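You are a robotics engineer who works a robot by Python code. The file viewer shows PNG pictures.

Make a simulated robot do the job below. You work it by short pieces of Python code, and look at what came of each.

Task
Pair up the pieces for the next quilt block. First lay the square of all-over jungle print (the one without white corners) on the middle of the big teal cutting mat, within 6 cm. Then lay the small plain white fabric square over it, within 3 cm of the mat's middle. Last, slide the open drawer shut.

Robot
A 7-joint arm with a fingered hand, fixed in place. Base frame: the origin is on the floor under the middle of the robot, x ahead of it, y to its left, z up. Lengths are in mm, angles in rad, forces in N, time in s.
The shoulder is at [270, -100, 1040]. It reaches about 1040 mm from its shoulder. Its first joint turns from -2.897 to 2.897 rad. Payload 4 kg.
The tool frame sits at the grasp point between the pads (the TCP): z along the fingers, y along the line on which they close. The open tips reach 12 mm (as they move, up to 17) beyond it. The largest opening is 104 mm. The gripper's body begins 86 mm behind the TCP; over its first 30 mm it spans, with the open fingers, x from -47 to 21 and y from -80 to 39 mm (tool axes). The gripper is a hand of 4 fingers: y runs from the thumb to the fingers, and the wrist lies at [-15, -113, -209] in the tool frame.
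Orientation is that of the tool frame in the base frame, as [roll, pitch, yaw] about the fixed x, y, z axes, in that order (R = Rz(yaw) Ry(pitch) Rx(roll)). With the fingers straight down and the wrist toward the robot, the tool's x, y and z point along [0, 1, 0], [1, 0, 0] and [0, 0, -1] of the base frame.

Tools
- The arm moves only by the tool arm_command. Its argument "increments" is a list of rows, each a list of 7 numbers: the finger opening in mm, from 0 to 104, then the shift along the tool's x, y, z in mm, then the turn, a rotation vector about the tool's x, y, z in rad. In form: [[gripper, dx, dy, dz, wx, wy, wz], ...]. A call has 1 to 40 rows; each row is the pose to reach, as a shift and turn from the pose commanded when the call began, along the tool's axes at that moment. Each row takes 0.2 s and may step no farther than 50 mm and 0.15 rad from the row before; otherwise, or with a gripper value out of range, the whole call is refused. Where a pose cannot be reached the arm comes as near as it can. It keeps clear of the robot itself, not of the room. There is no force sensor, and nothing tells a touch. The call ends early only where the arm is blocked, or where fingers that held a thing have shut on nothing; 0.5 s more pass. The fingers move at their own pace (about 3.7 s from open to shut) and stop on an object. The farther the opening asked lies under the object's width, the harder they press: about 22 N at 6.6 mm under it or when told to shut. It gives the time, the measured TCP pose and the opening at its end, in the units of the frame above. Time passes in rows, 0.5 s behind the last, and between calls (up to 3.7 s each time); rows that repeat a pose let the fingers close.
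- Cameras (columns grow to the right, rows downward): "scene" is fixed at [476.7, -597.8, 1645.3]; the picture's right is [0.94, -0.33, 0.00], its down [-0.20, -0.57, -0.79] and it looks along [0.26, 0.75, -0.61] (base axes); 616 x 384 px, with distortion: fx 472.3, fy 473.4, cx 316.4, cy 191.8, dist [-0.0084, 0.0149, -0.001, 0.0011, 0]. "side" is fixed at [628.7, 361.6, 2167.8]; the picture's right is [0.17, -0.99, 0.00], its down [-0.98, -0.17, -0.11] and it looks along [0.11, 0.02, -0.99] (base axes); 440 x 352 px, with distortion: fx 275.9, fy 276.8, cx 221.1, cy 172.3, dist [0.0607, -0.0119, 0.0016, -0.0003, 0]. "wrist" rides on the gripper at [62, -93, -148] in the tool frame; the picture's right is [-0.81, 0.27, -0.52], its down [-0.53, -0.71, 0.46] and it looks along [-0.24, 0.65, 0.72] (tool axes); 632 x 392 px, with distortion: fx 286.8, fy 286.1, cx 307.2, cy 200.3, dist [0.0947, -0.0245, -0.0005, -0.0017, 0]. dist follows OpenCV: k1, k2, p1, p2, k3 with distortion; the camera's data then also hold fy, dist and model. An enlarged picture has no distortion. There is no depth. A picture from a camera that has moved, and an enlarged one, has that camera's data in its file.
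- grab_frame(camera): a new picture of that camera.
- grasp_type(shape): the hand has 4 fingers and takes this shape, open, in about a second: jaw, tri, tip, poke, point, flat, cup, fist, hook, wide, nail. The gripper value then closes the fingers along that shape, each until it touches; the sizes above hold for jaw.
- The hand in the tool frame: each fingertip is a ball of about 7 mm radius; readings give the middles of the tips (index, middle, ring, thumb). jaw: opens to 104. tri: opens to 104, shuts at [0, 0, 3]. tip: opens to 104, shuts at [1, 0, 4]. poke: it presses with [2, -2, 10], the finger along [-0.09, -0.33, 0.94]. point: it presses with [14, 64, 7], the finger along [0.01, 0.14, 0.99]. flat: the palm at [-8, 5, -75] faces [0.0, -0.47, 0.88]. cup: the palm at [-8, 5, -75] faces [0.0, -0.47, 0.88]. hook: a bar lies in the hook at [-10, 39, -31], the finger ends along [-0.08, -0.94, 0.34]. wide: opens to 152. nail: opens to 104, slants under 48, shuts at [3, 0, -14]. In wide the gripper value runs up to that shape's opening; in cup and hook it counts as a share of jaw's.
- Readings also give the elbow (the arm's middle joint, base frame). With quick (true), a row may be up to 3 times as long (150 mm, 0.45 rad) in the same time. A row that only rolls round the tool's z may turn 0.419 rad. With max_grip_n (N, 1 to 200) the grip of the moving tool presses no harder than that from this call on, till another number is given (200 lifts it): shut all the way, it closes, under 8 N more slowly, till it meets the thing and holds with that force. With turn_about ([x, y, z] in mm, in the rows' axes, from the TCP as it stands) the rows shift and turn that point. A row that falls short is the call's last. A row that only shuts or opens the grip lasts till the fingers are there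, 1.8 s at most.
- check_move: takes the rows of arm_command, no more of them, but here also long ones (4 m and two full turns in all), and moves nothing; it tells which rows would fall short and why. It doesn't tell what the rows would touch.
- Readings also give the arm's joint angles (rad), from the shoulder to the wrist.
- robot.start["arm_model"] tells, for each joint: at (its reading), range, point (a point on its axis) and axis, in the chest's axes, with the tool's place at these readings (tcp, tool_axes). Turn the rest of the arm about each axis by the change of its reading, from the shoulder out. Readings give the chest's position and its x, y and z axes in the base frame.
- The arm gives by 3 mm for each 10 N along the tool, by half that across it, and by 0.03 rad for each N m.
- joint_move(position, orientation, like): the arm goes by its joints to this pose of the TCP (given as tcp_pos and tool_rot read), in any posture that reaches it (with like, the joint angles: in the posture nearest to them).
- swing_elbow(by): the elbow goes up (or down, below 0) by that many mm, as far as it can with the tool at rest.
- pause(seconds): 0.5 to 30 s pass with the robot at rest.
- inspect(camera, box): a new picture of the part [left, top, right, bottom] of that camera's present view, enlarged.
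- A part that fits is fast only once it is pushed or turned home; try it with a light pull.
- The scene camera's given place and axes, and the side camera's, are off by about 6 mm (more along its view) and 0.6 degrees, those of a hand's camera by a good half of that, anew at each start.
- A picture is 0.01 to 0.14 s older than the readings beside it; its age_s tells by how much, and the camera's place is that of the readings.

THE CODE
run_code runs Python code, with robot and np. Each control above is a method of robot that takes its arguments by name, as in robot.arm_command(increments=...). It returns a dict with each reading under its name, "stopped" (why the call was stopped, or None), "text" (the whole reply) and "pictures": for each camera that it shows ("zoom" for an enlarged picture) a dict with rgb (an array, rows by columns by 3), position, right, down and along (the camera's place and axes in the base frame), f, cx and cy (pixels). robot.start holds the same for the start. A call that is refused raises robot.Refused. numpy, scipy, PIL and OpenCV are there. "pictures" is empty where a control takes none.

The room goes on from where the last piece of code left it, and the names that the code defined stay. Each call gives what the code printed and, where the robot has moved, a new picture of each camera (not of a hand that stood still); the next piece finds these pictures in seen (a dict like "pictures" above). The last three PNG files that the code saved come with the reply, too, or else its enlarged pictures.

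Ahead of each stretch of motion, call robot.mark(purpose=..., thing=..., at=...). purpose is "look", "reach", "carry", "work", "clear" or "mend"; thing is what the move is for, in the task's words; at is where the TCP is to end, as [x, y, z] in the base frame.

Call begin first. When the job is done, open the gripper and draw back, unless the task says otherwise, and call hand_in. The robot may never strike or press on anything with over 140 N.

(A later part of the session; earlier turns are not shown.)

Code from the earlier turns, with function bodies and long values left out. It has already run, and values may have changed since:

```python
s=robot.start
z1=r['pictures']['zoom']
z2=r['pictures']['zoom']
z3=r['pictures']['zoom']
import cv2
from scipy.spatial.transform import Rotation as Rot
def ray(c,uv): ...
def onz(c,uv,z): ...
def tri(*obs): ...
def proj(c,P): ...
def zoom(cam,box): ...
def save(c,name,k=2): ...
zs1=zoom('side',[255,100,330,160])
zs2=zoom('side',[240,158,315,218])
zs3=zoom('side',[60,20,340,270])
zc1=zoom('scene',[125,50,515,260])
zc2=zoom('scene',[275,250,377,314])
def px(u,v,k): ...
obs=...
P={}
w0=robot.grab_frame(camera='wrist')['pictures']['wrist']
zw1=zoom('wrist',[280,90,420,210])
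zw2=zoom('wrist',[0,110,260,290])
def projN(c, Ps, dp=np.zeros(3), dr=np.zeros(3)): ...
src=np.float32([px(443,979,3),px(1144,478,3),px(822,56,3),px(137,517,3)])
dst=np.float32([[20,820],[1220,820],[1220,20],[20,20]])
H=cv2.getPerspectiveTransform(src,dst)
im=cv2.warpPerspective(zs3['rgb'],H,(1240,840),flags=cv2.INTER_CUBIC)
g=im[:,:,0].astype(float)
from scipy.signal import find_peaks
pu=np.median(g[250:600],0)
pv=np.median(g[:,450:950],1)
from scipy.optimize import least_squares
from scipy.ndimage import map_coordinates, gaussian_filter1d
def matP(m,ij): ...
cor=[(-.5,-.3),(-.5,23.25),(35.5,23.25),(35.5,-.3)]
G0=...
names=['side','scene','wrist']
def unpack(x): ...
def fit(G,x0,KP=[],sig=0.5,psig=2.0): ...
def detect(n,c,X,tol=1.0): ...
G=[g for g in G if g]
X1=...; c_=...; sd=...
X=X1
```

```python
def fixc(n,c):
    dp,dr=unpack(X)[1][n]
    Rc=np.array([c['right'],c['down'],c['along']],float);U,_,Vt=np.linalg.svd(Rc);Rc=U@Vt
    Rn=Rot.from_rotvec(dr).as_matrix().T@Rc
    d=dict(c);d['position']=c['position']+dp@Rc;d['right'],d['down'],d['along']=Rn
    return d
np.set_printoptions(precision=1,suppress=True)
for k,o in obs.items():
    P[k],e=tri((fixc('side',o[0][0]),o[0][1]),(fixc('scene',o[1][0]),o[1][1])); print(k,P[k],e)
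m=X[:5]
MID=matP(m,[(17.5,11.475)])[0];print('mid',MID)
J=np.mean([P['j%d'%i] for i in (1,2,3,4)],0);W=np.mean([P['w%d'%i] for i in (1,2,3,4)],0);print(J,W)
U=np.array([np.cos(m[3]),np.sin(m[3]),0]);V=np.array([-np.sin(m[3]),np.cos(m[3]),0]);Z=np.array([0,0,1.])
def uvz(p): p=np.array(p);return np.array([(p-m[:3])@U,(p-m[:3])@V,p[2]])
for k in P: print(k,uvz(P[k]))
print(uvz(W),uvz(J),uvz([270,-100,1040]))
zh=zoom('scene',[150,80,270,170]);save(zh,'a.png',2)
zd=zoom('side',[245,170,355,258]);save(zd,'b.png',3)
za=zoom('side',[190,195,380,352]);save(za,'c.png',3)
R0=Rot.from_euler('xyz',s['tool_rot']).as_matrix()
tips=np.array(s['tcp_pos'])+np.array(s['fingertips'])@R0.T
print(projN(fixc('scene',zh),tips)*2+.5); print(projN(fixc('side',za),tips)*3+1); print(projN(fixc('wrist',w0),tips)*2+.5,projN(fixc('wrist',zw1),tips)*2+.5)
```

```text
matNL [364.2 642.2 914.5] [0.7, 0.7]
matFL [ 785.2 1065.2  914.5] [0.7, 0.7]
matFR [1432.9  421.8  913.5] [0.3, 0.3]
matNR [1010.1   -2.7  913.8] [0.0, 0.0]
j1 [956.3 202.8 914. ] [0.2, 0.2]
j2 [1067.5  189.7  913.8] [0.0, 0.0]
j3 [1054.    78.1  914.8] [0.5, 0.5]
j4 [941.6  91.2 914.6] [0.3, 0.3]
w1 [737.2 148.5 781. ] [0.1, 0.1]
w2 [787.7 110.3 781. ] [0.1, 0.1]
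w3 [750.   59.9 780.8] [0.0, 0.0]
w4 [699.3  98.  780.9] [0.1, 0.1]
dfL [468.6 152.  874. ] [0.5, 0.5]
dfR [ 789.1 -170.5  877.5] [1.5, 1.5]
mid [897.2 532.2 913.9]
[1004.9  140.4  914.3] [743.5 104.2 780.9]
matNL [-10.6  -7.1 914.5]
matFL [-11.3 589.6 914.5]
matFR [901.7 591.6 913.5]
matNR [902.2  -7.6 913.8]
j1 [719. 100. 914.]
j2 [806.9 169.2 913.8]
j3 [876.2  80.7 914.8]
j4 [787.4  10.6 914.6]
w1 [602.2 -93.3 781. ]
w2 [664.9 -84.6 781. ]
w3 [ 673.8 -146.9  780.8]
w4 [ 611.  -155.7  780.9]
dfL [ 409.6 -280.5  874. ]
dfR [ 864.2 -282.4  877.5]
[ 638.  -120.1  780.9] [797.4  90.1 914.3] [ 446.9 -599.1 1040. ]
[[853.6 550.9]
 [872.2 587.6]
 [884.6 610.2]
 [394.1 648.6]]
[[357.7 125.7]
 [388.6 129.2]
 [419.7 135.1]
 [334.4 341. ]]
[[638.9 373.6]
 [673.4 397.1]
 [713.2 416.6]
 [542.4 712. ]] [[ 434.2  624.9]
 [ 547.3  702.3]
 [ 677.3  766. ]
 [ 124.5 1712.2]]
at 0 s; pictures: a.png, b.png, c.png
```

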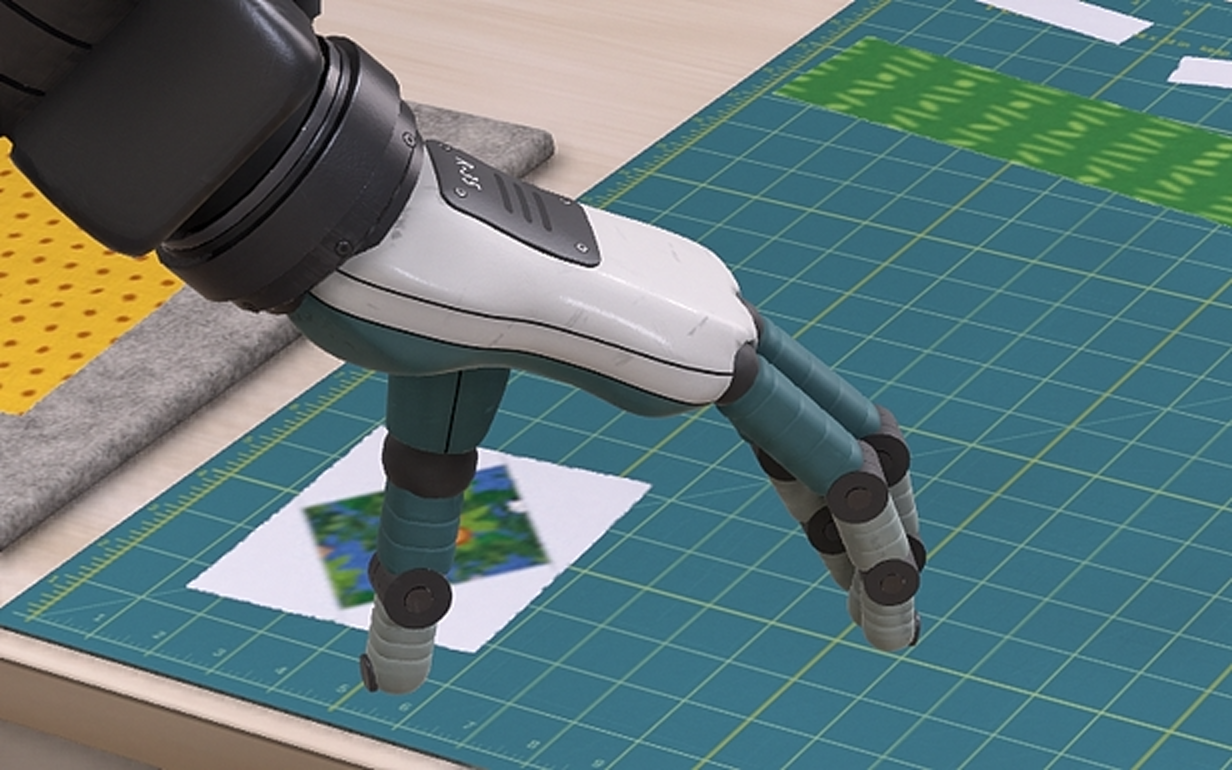

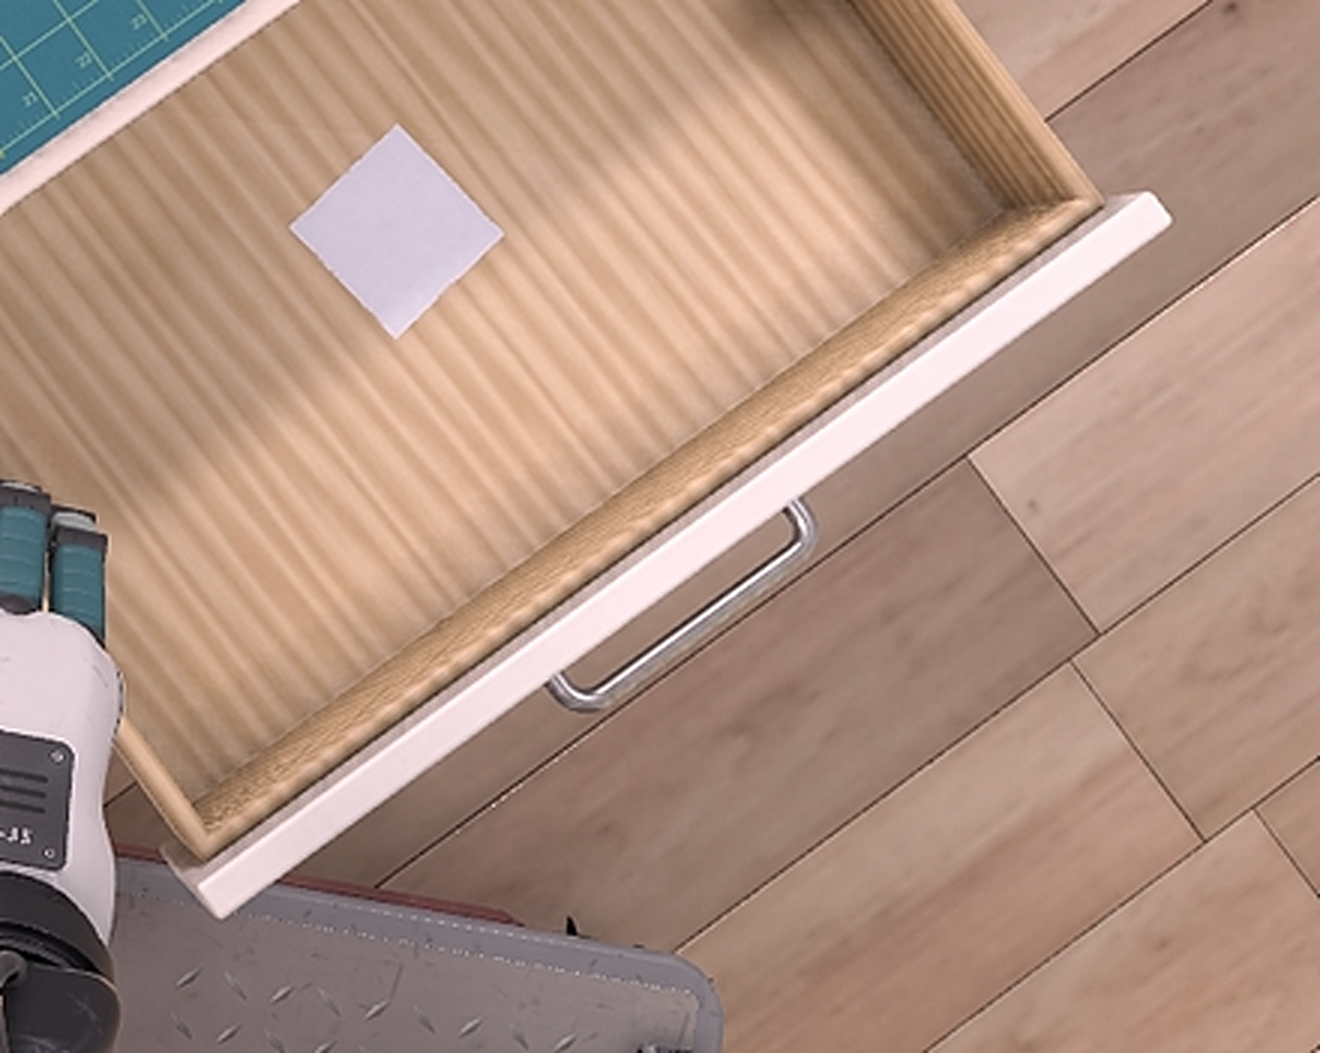

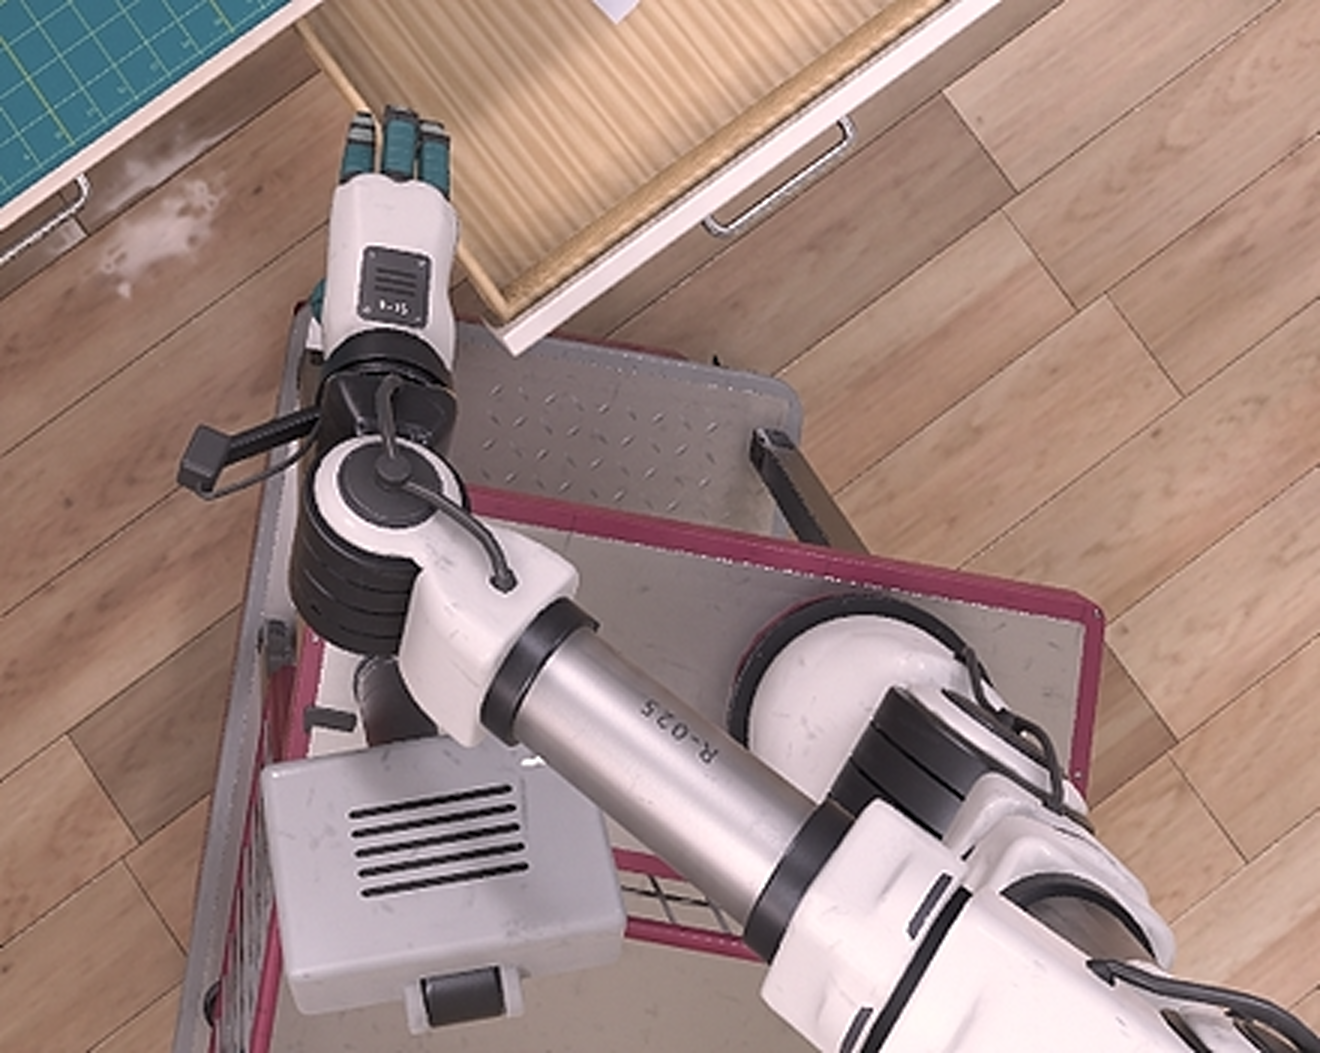

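```python
KP=[('scene',zh,tips[3],np.array(px(399,663,2)),2.0),('scene',zh,tips[2],np.array(px(888,624,2)),2.0),
    ('wrist',zw1,tips[0],np.array(px(447,650,2)),5.0),('wrist',zw1,tips[1],np.array(px(560,722,2)),5.0)]
X,sd,c_=fit(G,X,KP,psig=0.03);print(X[:5],sd[:5],c_)
def refresh():
    global m,MID,J,W,U,V
    for k,o in obs.items(): P[k],e=tri((fixc('side',o[0][0]),o[0][1]),(fixc('scene',o[1][0]),o[1][1]))
    m=X[:5];MID=matP(m,[(17.5,11.475)])[0]
    J=np.mean([P['j%d'%i] for i in (1,2,3,4)],0);W=np.mean([P['w%d'%i] for i in (1,2,3,4)],0)
    U=np.array([np.cos(m[3]),np.sin(m[3]),0]);V=np.array([-np.sin(m[3]),np.cos(m[3]),0])
    print('MID',MID,'J',J,'W',W)
refresh()
from scipy.interpolate import PchipInterpolator
def ori(head,tilt=0,roll=0):
    # head: heading of tool y (deg); tilt>0: fingers point forward
    h=np.radians(head);y=np.array([np.cos(h),np.sin(h),0]);z=np.array([0,0,-1.]);x=np.cross(y,z)
    return np.c_[x,y,z]@Rot.from_rotvec([-np.radians(tilt),0,0]).as_matrix()@Rot.from_rotvec([0,np.radians(roll),0]).as_matrix()
cmd={'p':np.array(s['tcp_pos']),'R':R0.copy(),'g':104.}
def plan(wps,v=42,w=0.12,start=None,ease=True):
    c=start or cmd
    Q=[np.r_[c['g'],np.zeros(6)]]
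    for p,R,g in wps: Q.append(np.r_[g,c['R'].T@(np.array(p)-c['p']),Rot.from_matrix(c['R'].T@R).as_rotvec()])
    Q=np.array(Q);d=np.diff(Q,axis=0)
    L=np.maximum(np.maximum(np.linalg.norm(d[:,1:4],axis=1)/v,np.linalg.norm(d[:,4:],axis=1)/w),np.maximum(abs(d[:,0])/5.6,1e-3))
    t=np.r_[0,np.cumsum(L)];f=PchipInterpolator(t,Q)
    n=int(np.ceil(t[-1]))+(2 if ease else 0)
    while True:
        sp=np.ones(n)
        if ease and n>=4: sp[0]=sp[-1]=.33;sp[1]=sp[-2]=.7
        rows=f(np.cumsum(sp)/sp.sum()*t[-1]);dd=np.diff(np.vstack([Q[0],rows]),axis=0)
        if np.linalg.norm(dd[:,1:4],axis=1).max()<49 and np.linalg.norm(dd[:,4:],axis=1).max()<.145: break
        n+=1
    rows[:,0]=np.clip(rows[:,0],0,104)
    return np.round(rows,5).tolist()
def show(r):
    Rm=Rot.from_euler('xyz',r['tool_rot']).as_matrix()
    print('t',r['time_s'],'stopped',r['stopped'],'tcp',r['tcp_pos'],'err',np.array(r['tcp_pos'])-cmd['p'],'roterr mrad',1000*Rot.from_matrix(cmd['R'].T@Rm).as_rotvec(),'gap',r['finger_gap'])
    print(' tips',r['fingertips'],'\n world',(np.array(r['tcp_pos'])+np.array(r['fingertips'])@Rm.T)[[0,3]].round(1).tolist(),'q',r['joint angles'],'elbow',r['elbow'])
def send(rows,**kw):
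    global last
    r=robot.arm_command(increments=rows,**kw);l=np.array(rows[-1])
    cmd['p']=cmd['p']+cmd['R']@l[1:4];cmd['R']=cmd['R']@Rot.from_rotvec(l[4:]).as_matrix();cmd['g']=l[0]
    last=r;show(r)
    if r['stopped']: print(r['text'])
    return r
def go(wps,v=42,w=0.12,ease=True,**kw): return send(plan(wps,v,w,ease=ease),**kw)
dj=(P['j2']-P['j1']+P['j3']-P['j4']);dj[2]=0;dj/=np.linalg.norm(dj);hj=np.degrees(np.arctan2(dj[1],dj[0]));print(hj)
Gj=J-dj*24
rows=plan([(Gj+[-130,40,130],ori(hj*.8),50),(Gj+[0,0,40],ori(hj),34)]);print(len(rows))
print(robot.check_move(increments=rows)['text'])
def chk(wps):
    print(robot.check_move(increments=[np.r_[g,cmd['R'].T@(np.array(p)-cmd['p']),Rot.from_matrix(cmd['R'].T@R).as_rotvec()].tolist() for p,R,g in wps])['text'])
chk([(Gj+[0,0,12],ori(hj),34),(Gj+[0,0,100],ori(hj),0),(MID+V*45+[0,0,80],ori(45,15),0),(MID-V*24+[0,0,12],ori(45),0)])
```

```text
[376.3 642.5 916.   -0.8  25.4] [1.1 1.  0.8 0.  0. ] 77.22651010539744
MID [896.7 535.3 916. ] J [1004.7  143.7  916.4] W [743.5 107.3 782.9]
-6.654841071302272
16
every row is in reach
fingertips at the last pose, as now bent (base frame): [[1037.0, 146.0, 955.0], [1036.0, 129.0, 954.0], [1034.0, 112.0, 958.0], [920.0, 153.0, 956.0]]
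every row is in reach
fingertips at the last pose, as now bent (base frame): [[915.0, 564.0, 926.0], [928.0, 552.0, 925.0], [940.0, 540.0, 929.0], [837.0, 477.0, 927.0]]
at 0 s; pictures: scene, wrist, side
```

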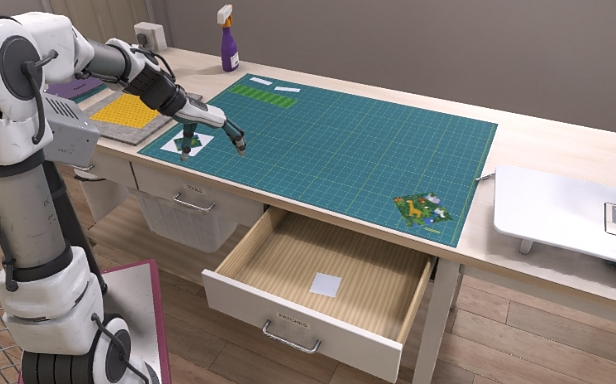

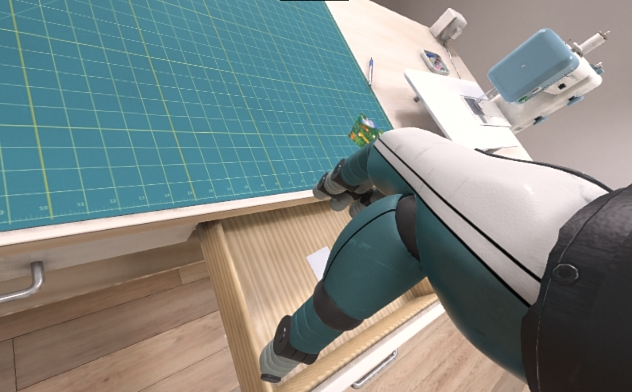

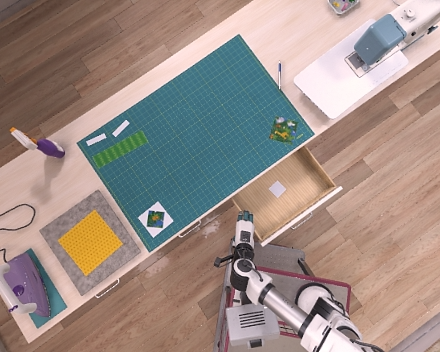

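```python
robot.mark(purpose='reach',thing='square of all-over jungle print',at=(Gj+[0,0,12]).round(1).tolist())
r=robot.grasp_type(shape='tip');show(r)
r=go([(Gj+[-130,40,125],ori(hj*.8),52),(Gj+[0,0,38],ori(hj),34)])
```

```text
t 0.9 stopped None tcp [545.3, 285.2, 1098.7] err [ 0.1  0.3 -0.2] roterr mrad [0. 0. 0.] gap 103.1
 tips [[0.4, 58.5, 2.4], [-8.6, -3.7, -42.3], [-25.6, -7.2, -50.0], [0.1, -59.1, 2.5]] 
 world [[603.8, 285.7, 1096.2], [486.2, 285.2, 1096.3]] q [-1.164, 0.042, 0.002, 2.051, -0.766, 0.922, 1.604] elbow [293.3, -45.4, 1462.2]
t 5.2 stopped None tcp [978.9, 146.9, 956.5] err [-1.9  0.4  2.1] roterr mrad [-0.6 -3.   1.6] gap 33.1
 tips [[0.4, 23.4, 3.3], [-9.0, -3.9, -46.4], [-24.6, -6.7, -56.3], [-0.2, -24.7, 2.9]] 
 world [[1002.2, 144.5, 953.2], [954.3, 149.6, 953.6]] q [-0.473, 0.702, -0.124, 1.449, -0.513, 0.473, 0.916] elbow [542.2, 34.9, 1336.3]
at 5 s; pictures: scene, wrist, side
```

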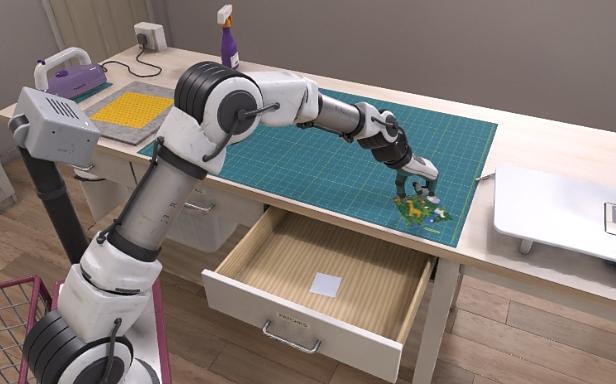

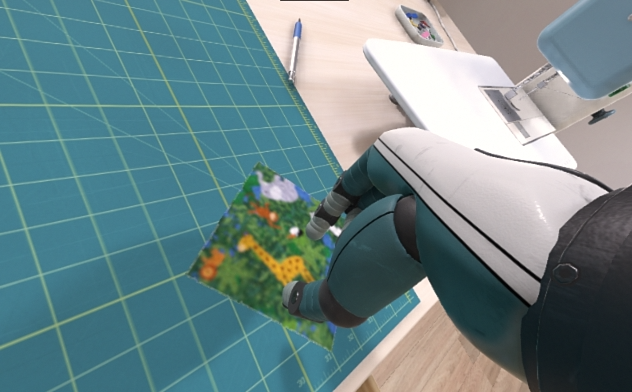

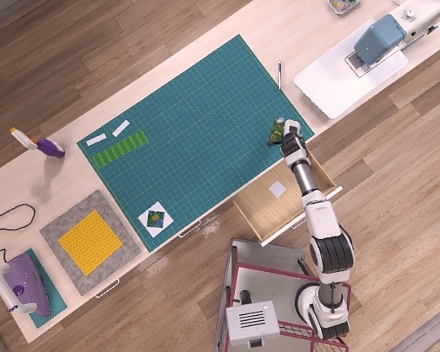

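```python
rr=robot.grab_frame(camera='wrist');w1=rr['pictures']['wrist'];print(rr['text'])
g1=detect('wrist',w1,X);print(len(g1[2]),np.mean(projN(fixc('wrist',w1),matP(m,g1[2]))-g1[3],0))
G.append(g1)
for ps in (1,0.03):
    X1,sd,c_=fit(G,X,KP,psig=ps);print(X1[:5].round(2).tolist(),sd[:5],c_)
X=X1;refresh()
zh2=zoom('scene',[370,160,480,240]);save(zh2,'a.png',2)
zw3=zoom('wrist',[170,150,400,360]);save(zw3,'b.png',2)
def wtips(r): return np.array(r['tcp_pos'])+np.array(r['fingertips'])@Rot.from_euler('xyz',r['tool_rot']).as_matrix().T
print(projN(fixc('scene',zh2),wtips(r))*2+.5,projN(fixc('wrist',zw3),wtips(r))*2+.5)
```

```text
taken
67 [-2.5 -0.4]
[377.03, 642.19, 916.55, -0.79, 25.41] [0.7 0.8 0.7 0.  0. ] 138.1942288893347
[377.04, 642.14, 916.58, -0.79, 25.41] [0.7 0.8 0.7 0.  0. ] 138.39678001327076
MID [897.6 533.5 916.6] J [1004.6  141.3  917. ] W [743.1 105.6 783.4]
[[587.  351.2]
 [522.2 228. ]
 [541.6 234.6]
 [404.9 379.8]] [[ 727.3  297.3]
 [ 920.9  348.2]
 [1055.4  397.3]
 [ 651.   536.7]]
at 5 s; pictures: a.png, b.png
```

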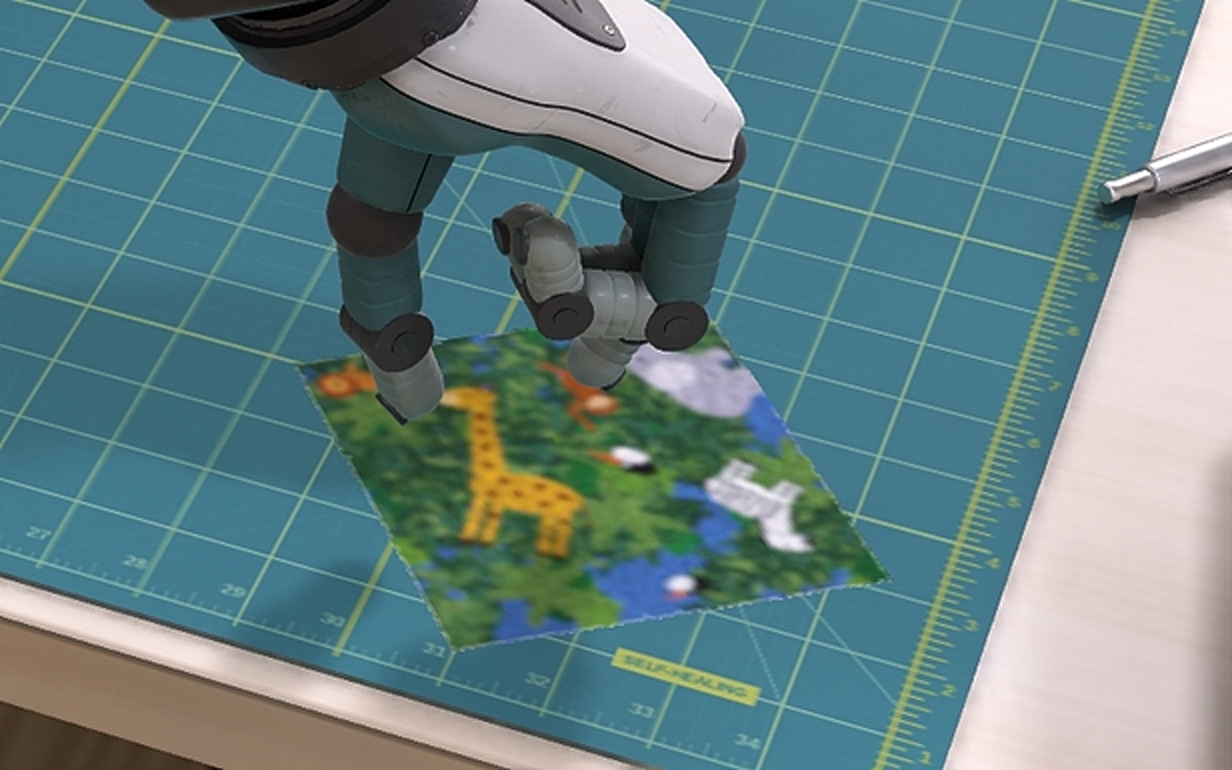

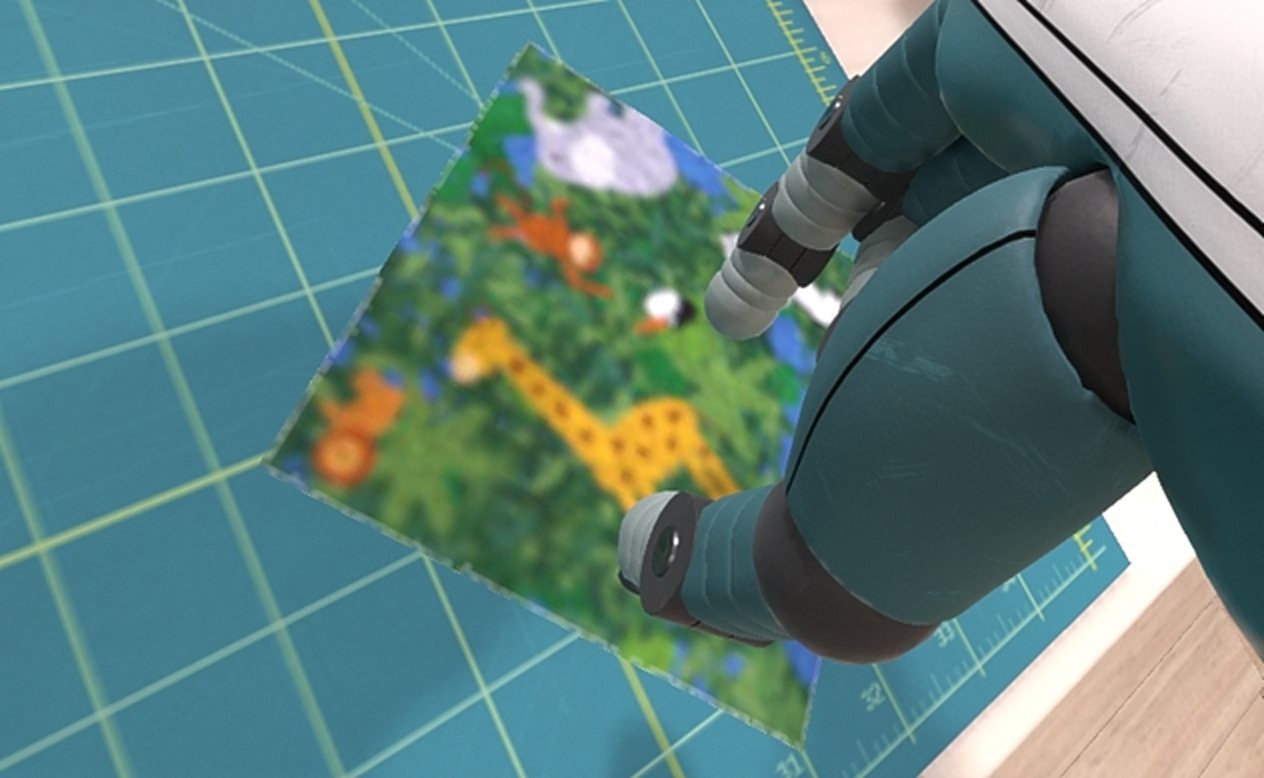

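```python
p=cmd['p']+np.array([2.5,-2.5,0]);p[2]=924.0
r=go([(p+[0,0,8],ori(hj),34),(p,ori(hj),34)],v=10)
zh2=zoom('scene',[370,170,480,250]);save(zh2,'a.png',2)
zw3=zoom('wrist',[170,150,400,360]);save(zw3,'b.png',2)
```

```text
t 6.6 stopped None tcp [982.2, 144.6, 928.5] err [-1.1  0.6  4.5] roterr mrad [-0.6 -3.   2.6] gap 33.4
 tips [[0.4, 23.4, 3.3], [-9.0, -3.9, -46.4], [-24.6, -6.7, -56.3], [-0.2, -24.7, 2.9]] 
 world [[1005.5, 142.2, 925.2], [957.7, 147.3, 925.6]] q [-0.483, 0.742, -0.15, 1.461, -0.522, 0.421, 0.942] elbow [552.3, 39.7, 1323.4]
at 7 s; pictures: scene, wrist, side, a.png, b.png
```

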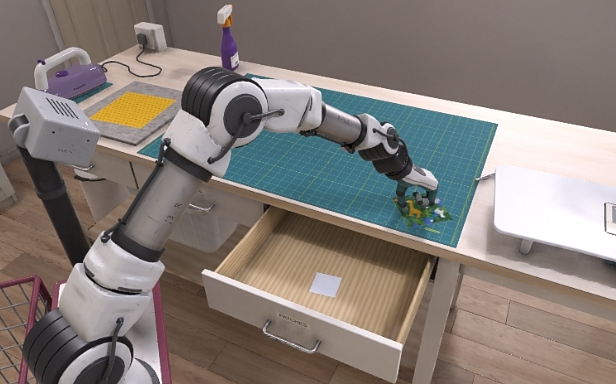

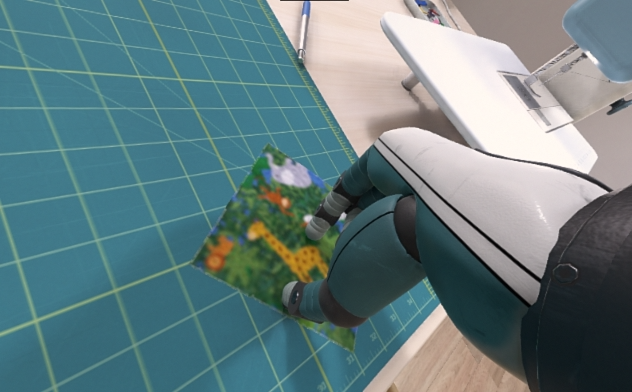

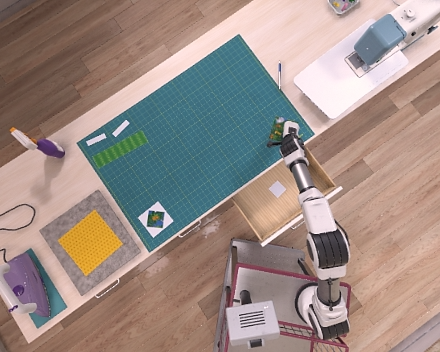

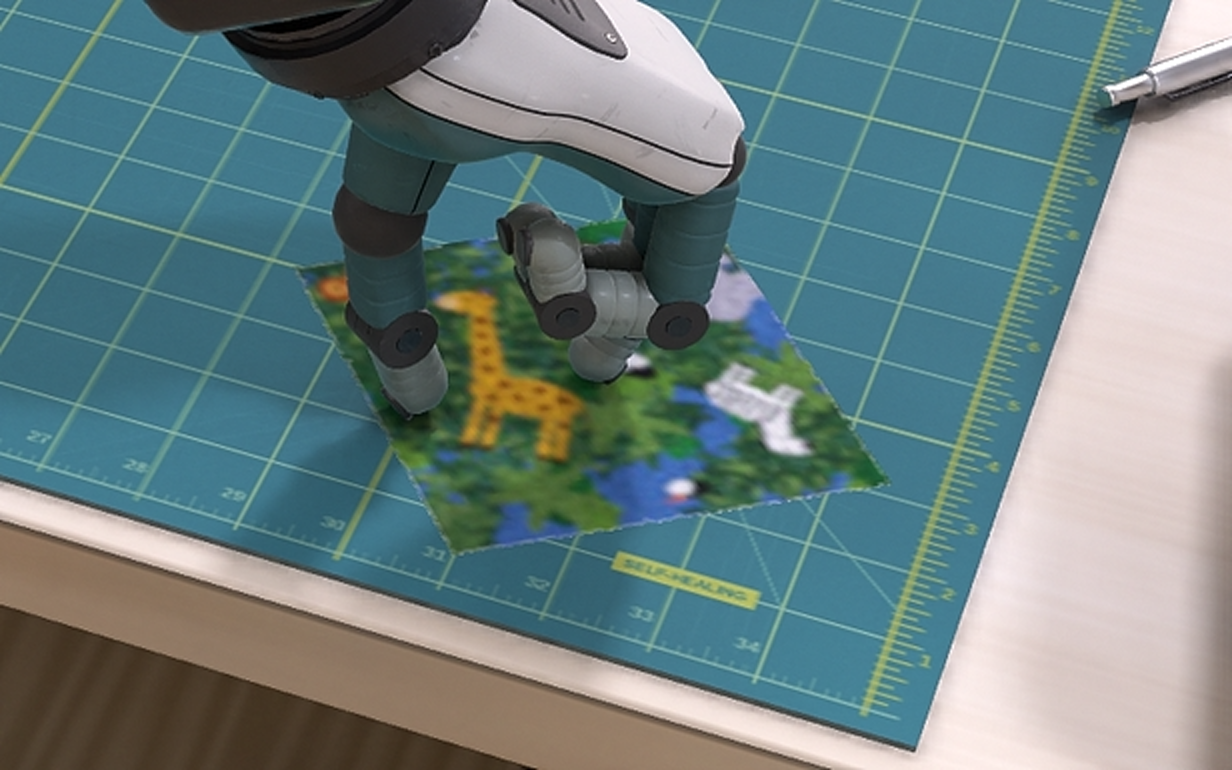

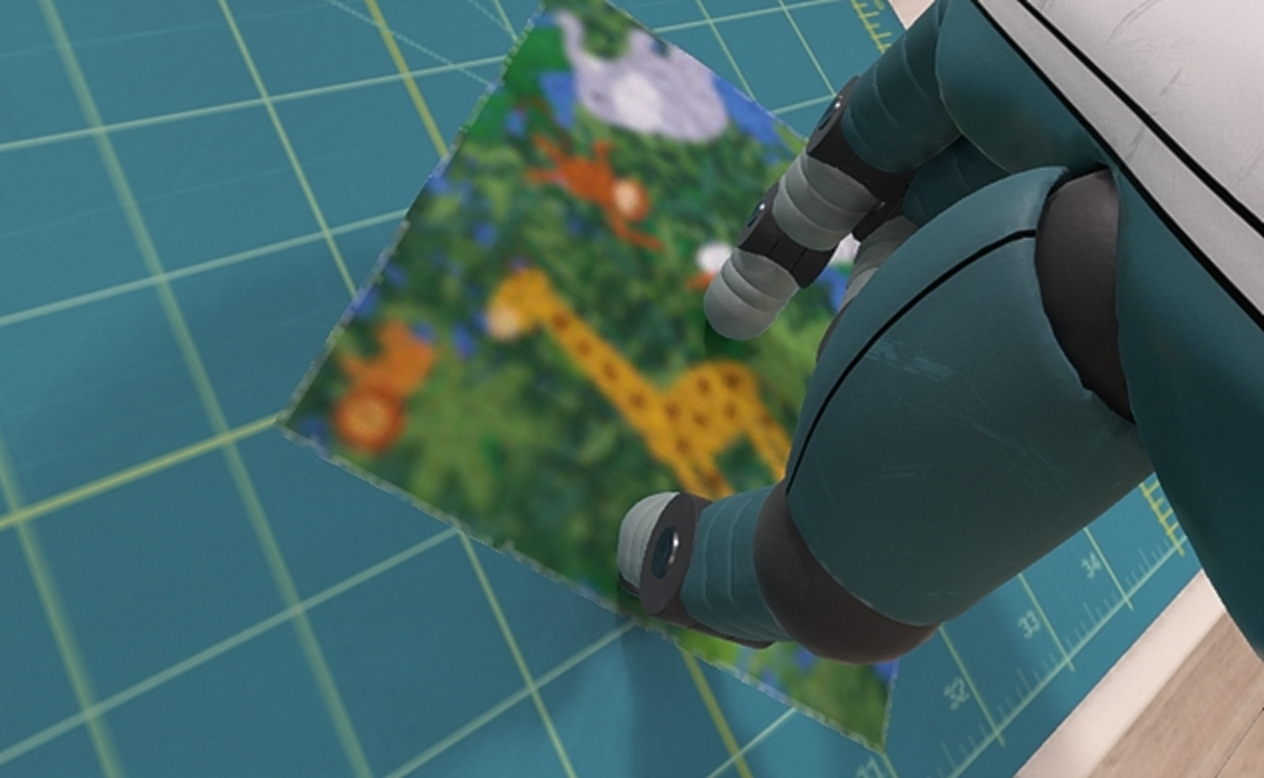

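```python
r=send([[0,0,0,0,0,0,0]],max_grip_n=12)
zh2=zoom('scene',[370,170,480,250]);save(zh2,'a.png',2)
zw3=zoom('wrist',[170,150,400,360]);save(zw3,'b.png',2)
```

```text
t 9.3 stopped None tcp [980.8, 146.0, 928.4] err [-2.5  2.   4.4] roterr mrad [ 0.6 -1.   1.7] gap 0.0
 tips [[4.2, 2.7, 4.5], [-9.7, -3.7, -52.6], [-24.4, -7.0, -61.4], [-0.5, -5.1, 2.7]] 
 world [[984.0, 149.8, 923.9], [975.7, 146.1, 925.7]] q [-0.482, 0.742, -0.147, 1.459, -0.52, 0.422, 0.941] elbow [552.3, 39.7, 1323.4]
at 10 s; pictures: scene, wrist, side, a.png, b.png
```

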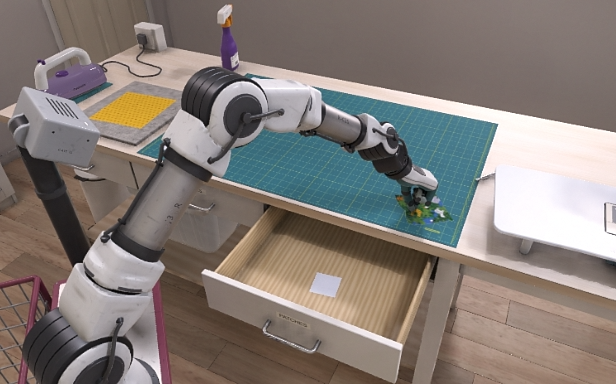

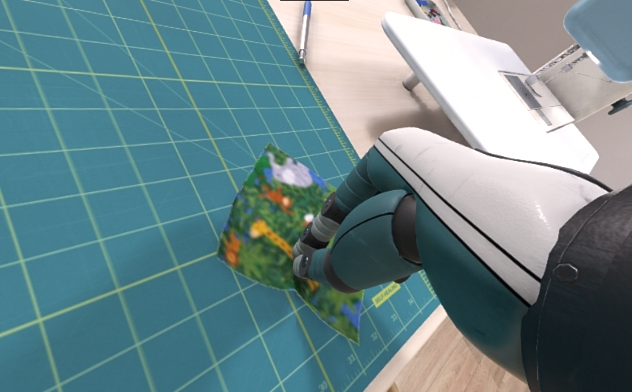

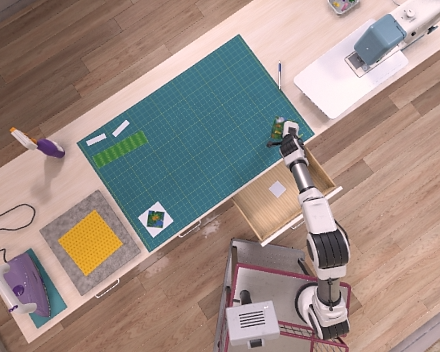

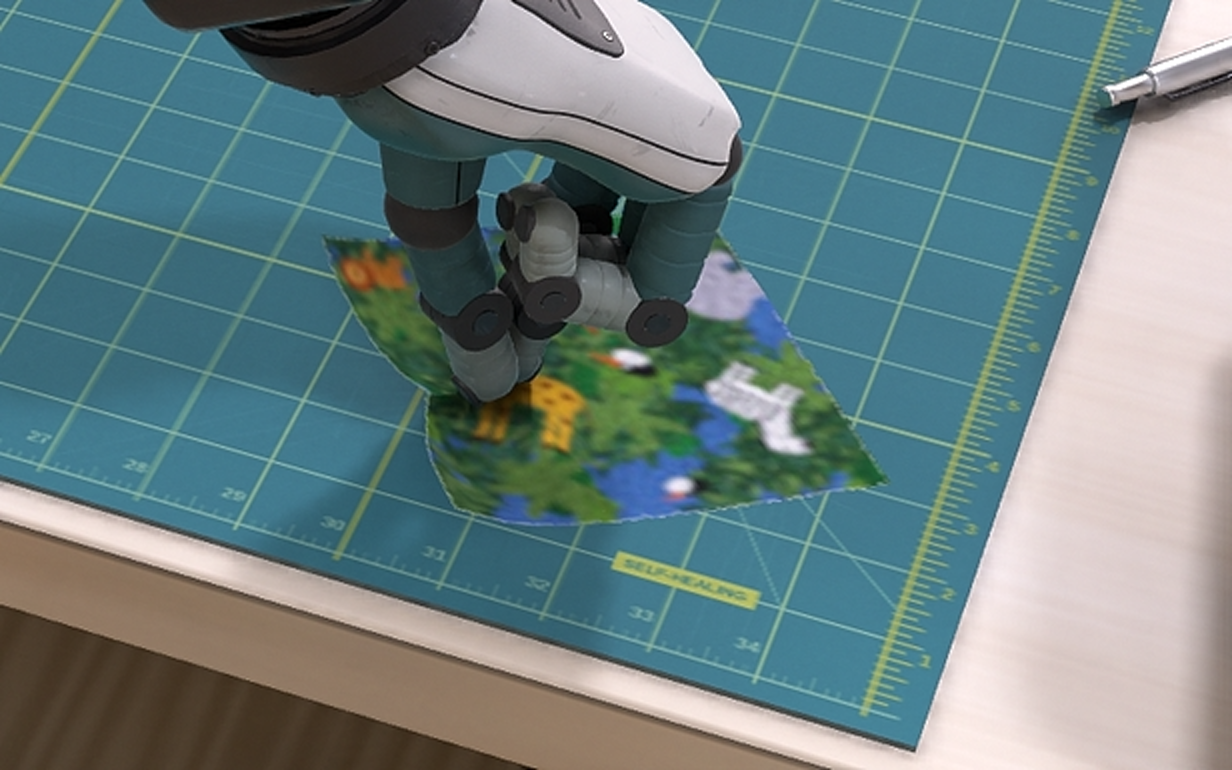

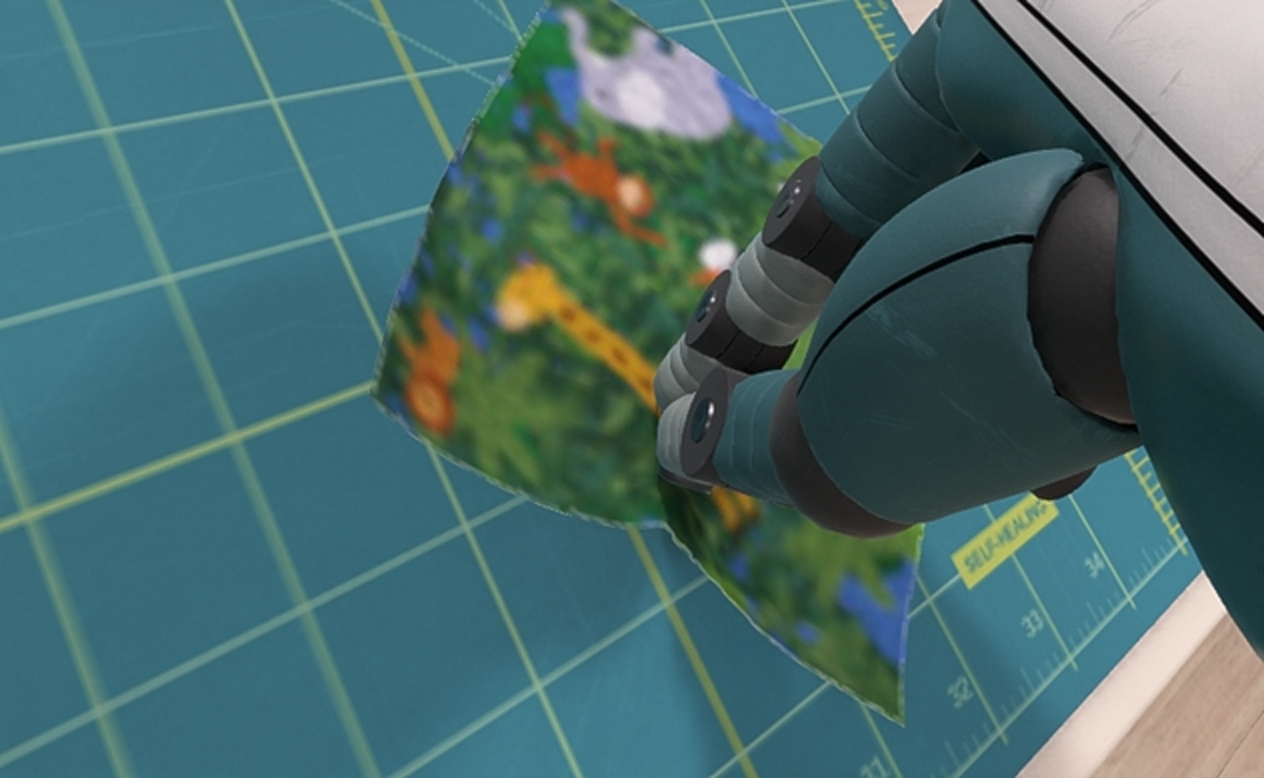

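```python
robot.mark(purpose='carry',thing='square of all-over jungle print',at=(MID-V*28+[0,0,12]).round(1).tolist())
Pj=cmd['p'].copy()
r=go([(Pj+[0,0,40],ori(hj),0)],v=10)
zh2=zoom('scene',[370,165,480,245]);save(zh2,'a.png',2)
zw3=zoom('wrist',[170,150,400,360]);save(zw3,'b.png',2)
```

```text
t 11.9 stopped None tcp [982.4, 143.8, 966.9] err [-0.9 -0.2  2.9] roterr mrad [ 0.6 -3.   1.7] gap 0.0
 tips [[1.8, 4.1, 3.8], [-8.6, -4.1, -50.2], [-25.1, -6.4, -59.0], [-1.0, -7.6, 3.4]] 
 world [[986.7, 145.1, 963.1], [974.7, 143.7, 963.5]] q [-0.461, 0.693, -0.115, 1.435, -0.499, 0.49, 0.89] elbow [541.0, 30.2, 1340.8]
at 13 s; pictures: scene, wrist, side, a.png, b.png
```

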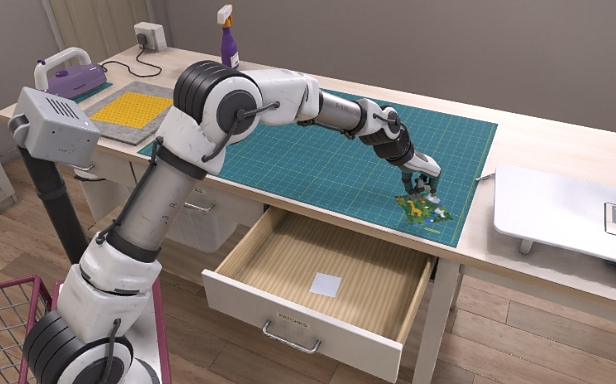

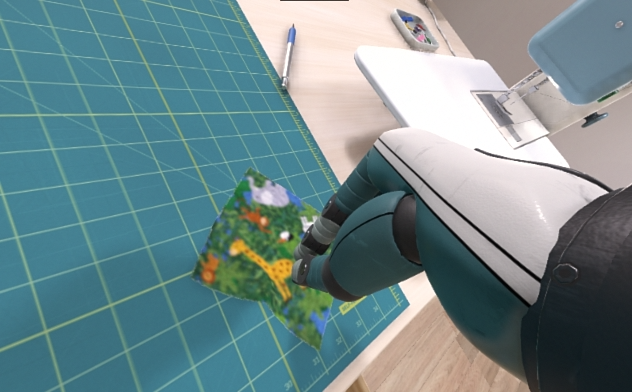

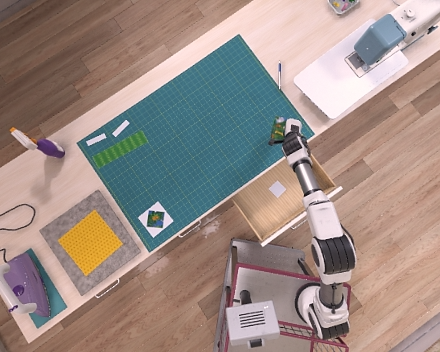

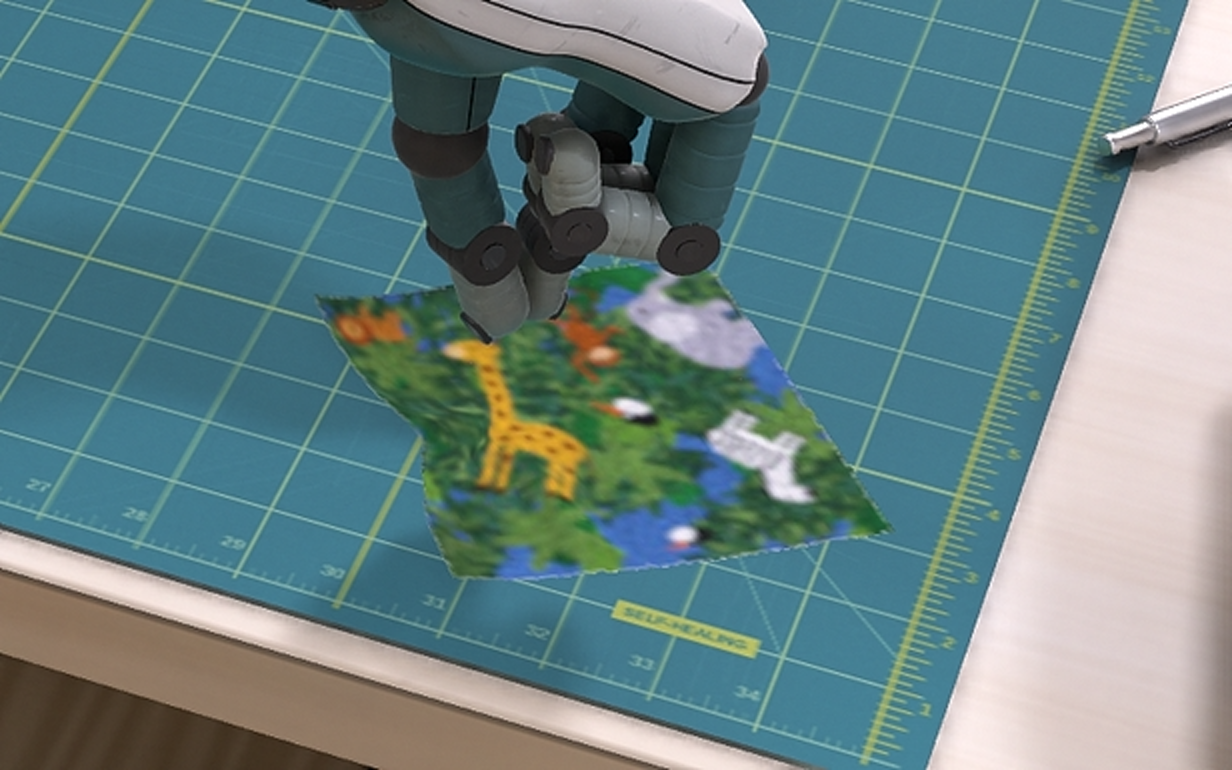

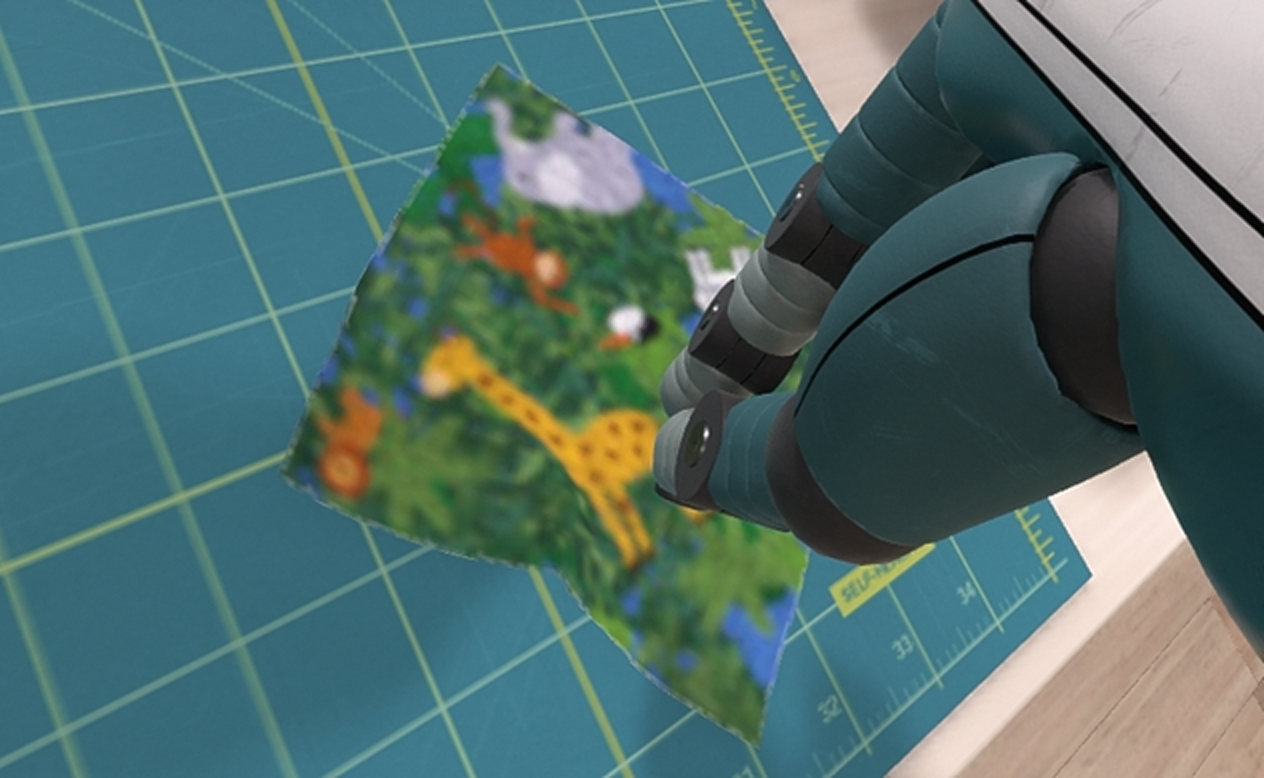

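```python
A=fixc('scene',zh2);B=fixc('wrist',zw3)
for n,a,b in [('j1',(316,295),(280,473)),('j4',(452,576),(760,748)),('edge mid',(423,438),(553,568)),('foot',(490,487),(632,562)),('head',(452,352),(435,383)),('toucan',(628,408),(625,320)),('monkey',(602,355),(548,268)),('lion',(352,328),(342,470)),('chest',(495,432),(568,462))]:
    print(n,*tri((A,px(*a,2)),(B,px(*b,2))))
q1=zoom('wrist',[215,240,325,330]);save(q1,'a.png',2)
q2=zoom('side',[255,100,328,158]);save(q2,'b.png',3)
save(zh2['rgb'][80:300,140:360],'c.png',5)
```

```text
j1 [957.7 199.1 927.3] [0.3, 0.3]
j4 [942.8  96.6 921.4] [0.1, 0.1]
edge mid [961.3 146.1 920.2] [0.2, 0.2]
foot [970.2 128.2 915.5] [0.9, 0.9]
head [987.5 178.3 916.1] [0.0, 0.0]
toucan [1018.9  143.4  915.7] [0.1, 0.1]
monkey [1022.8  163.9  916. ] [0.3, 0.3]
lion [963.5 189.3 922.3] [0.3, 0.3]
chest [983.3 147.2 915.1] [0.2, 0.2]
at 15 s; pictures: a.png, b.png, c.png
```

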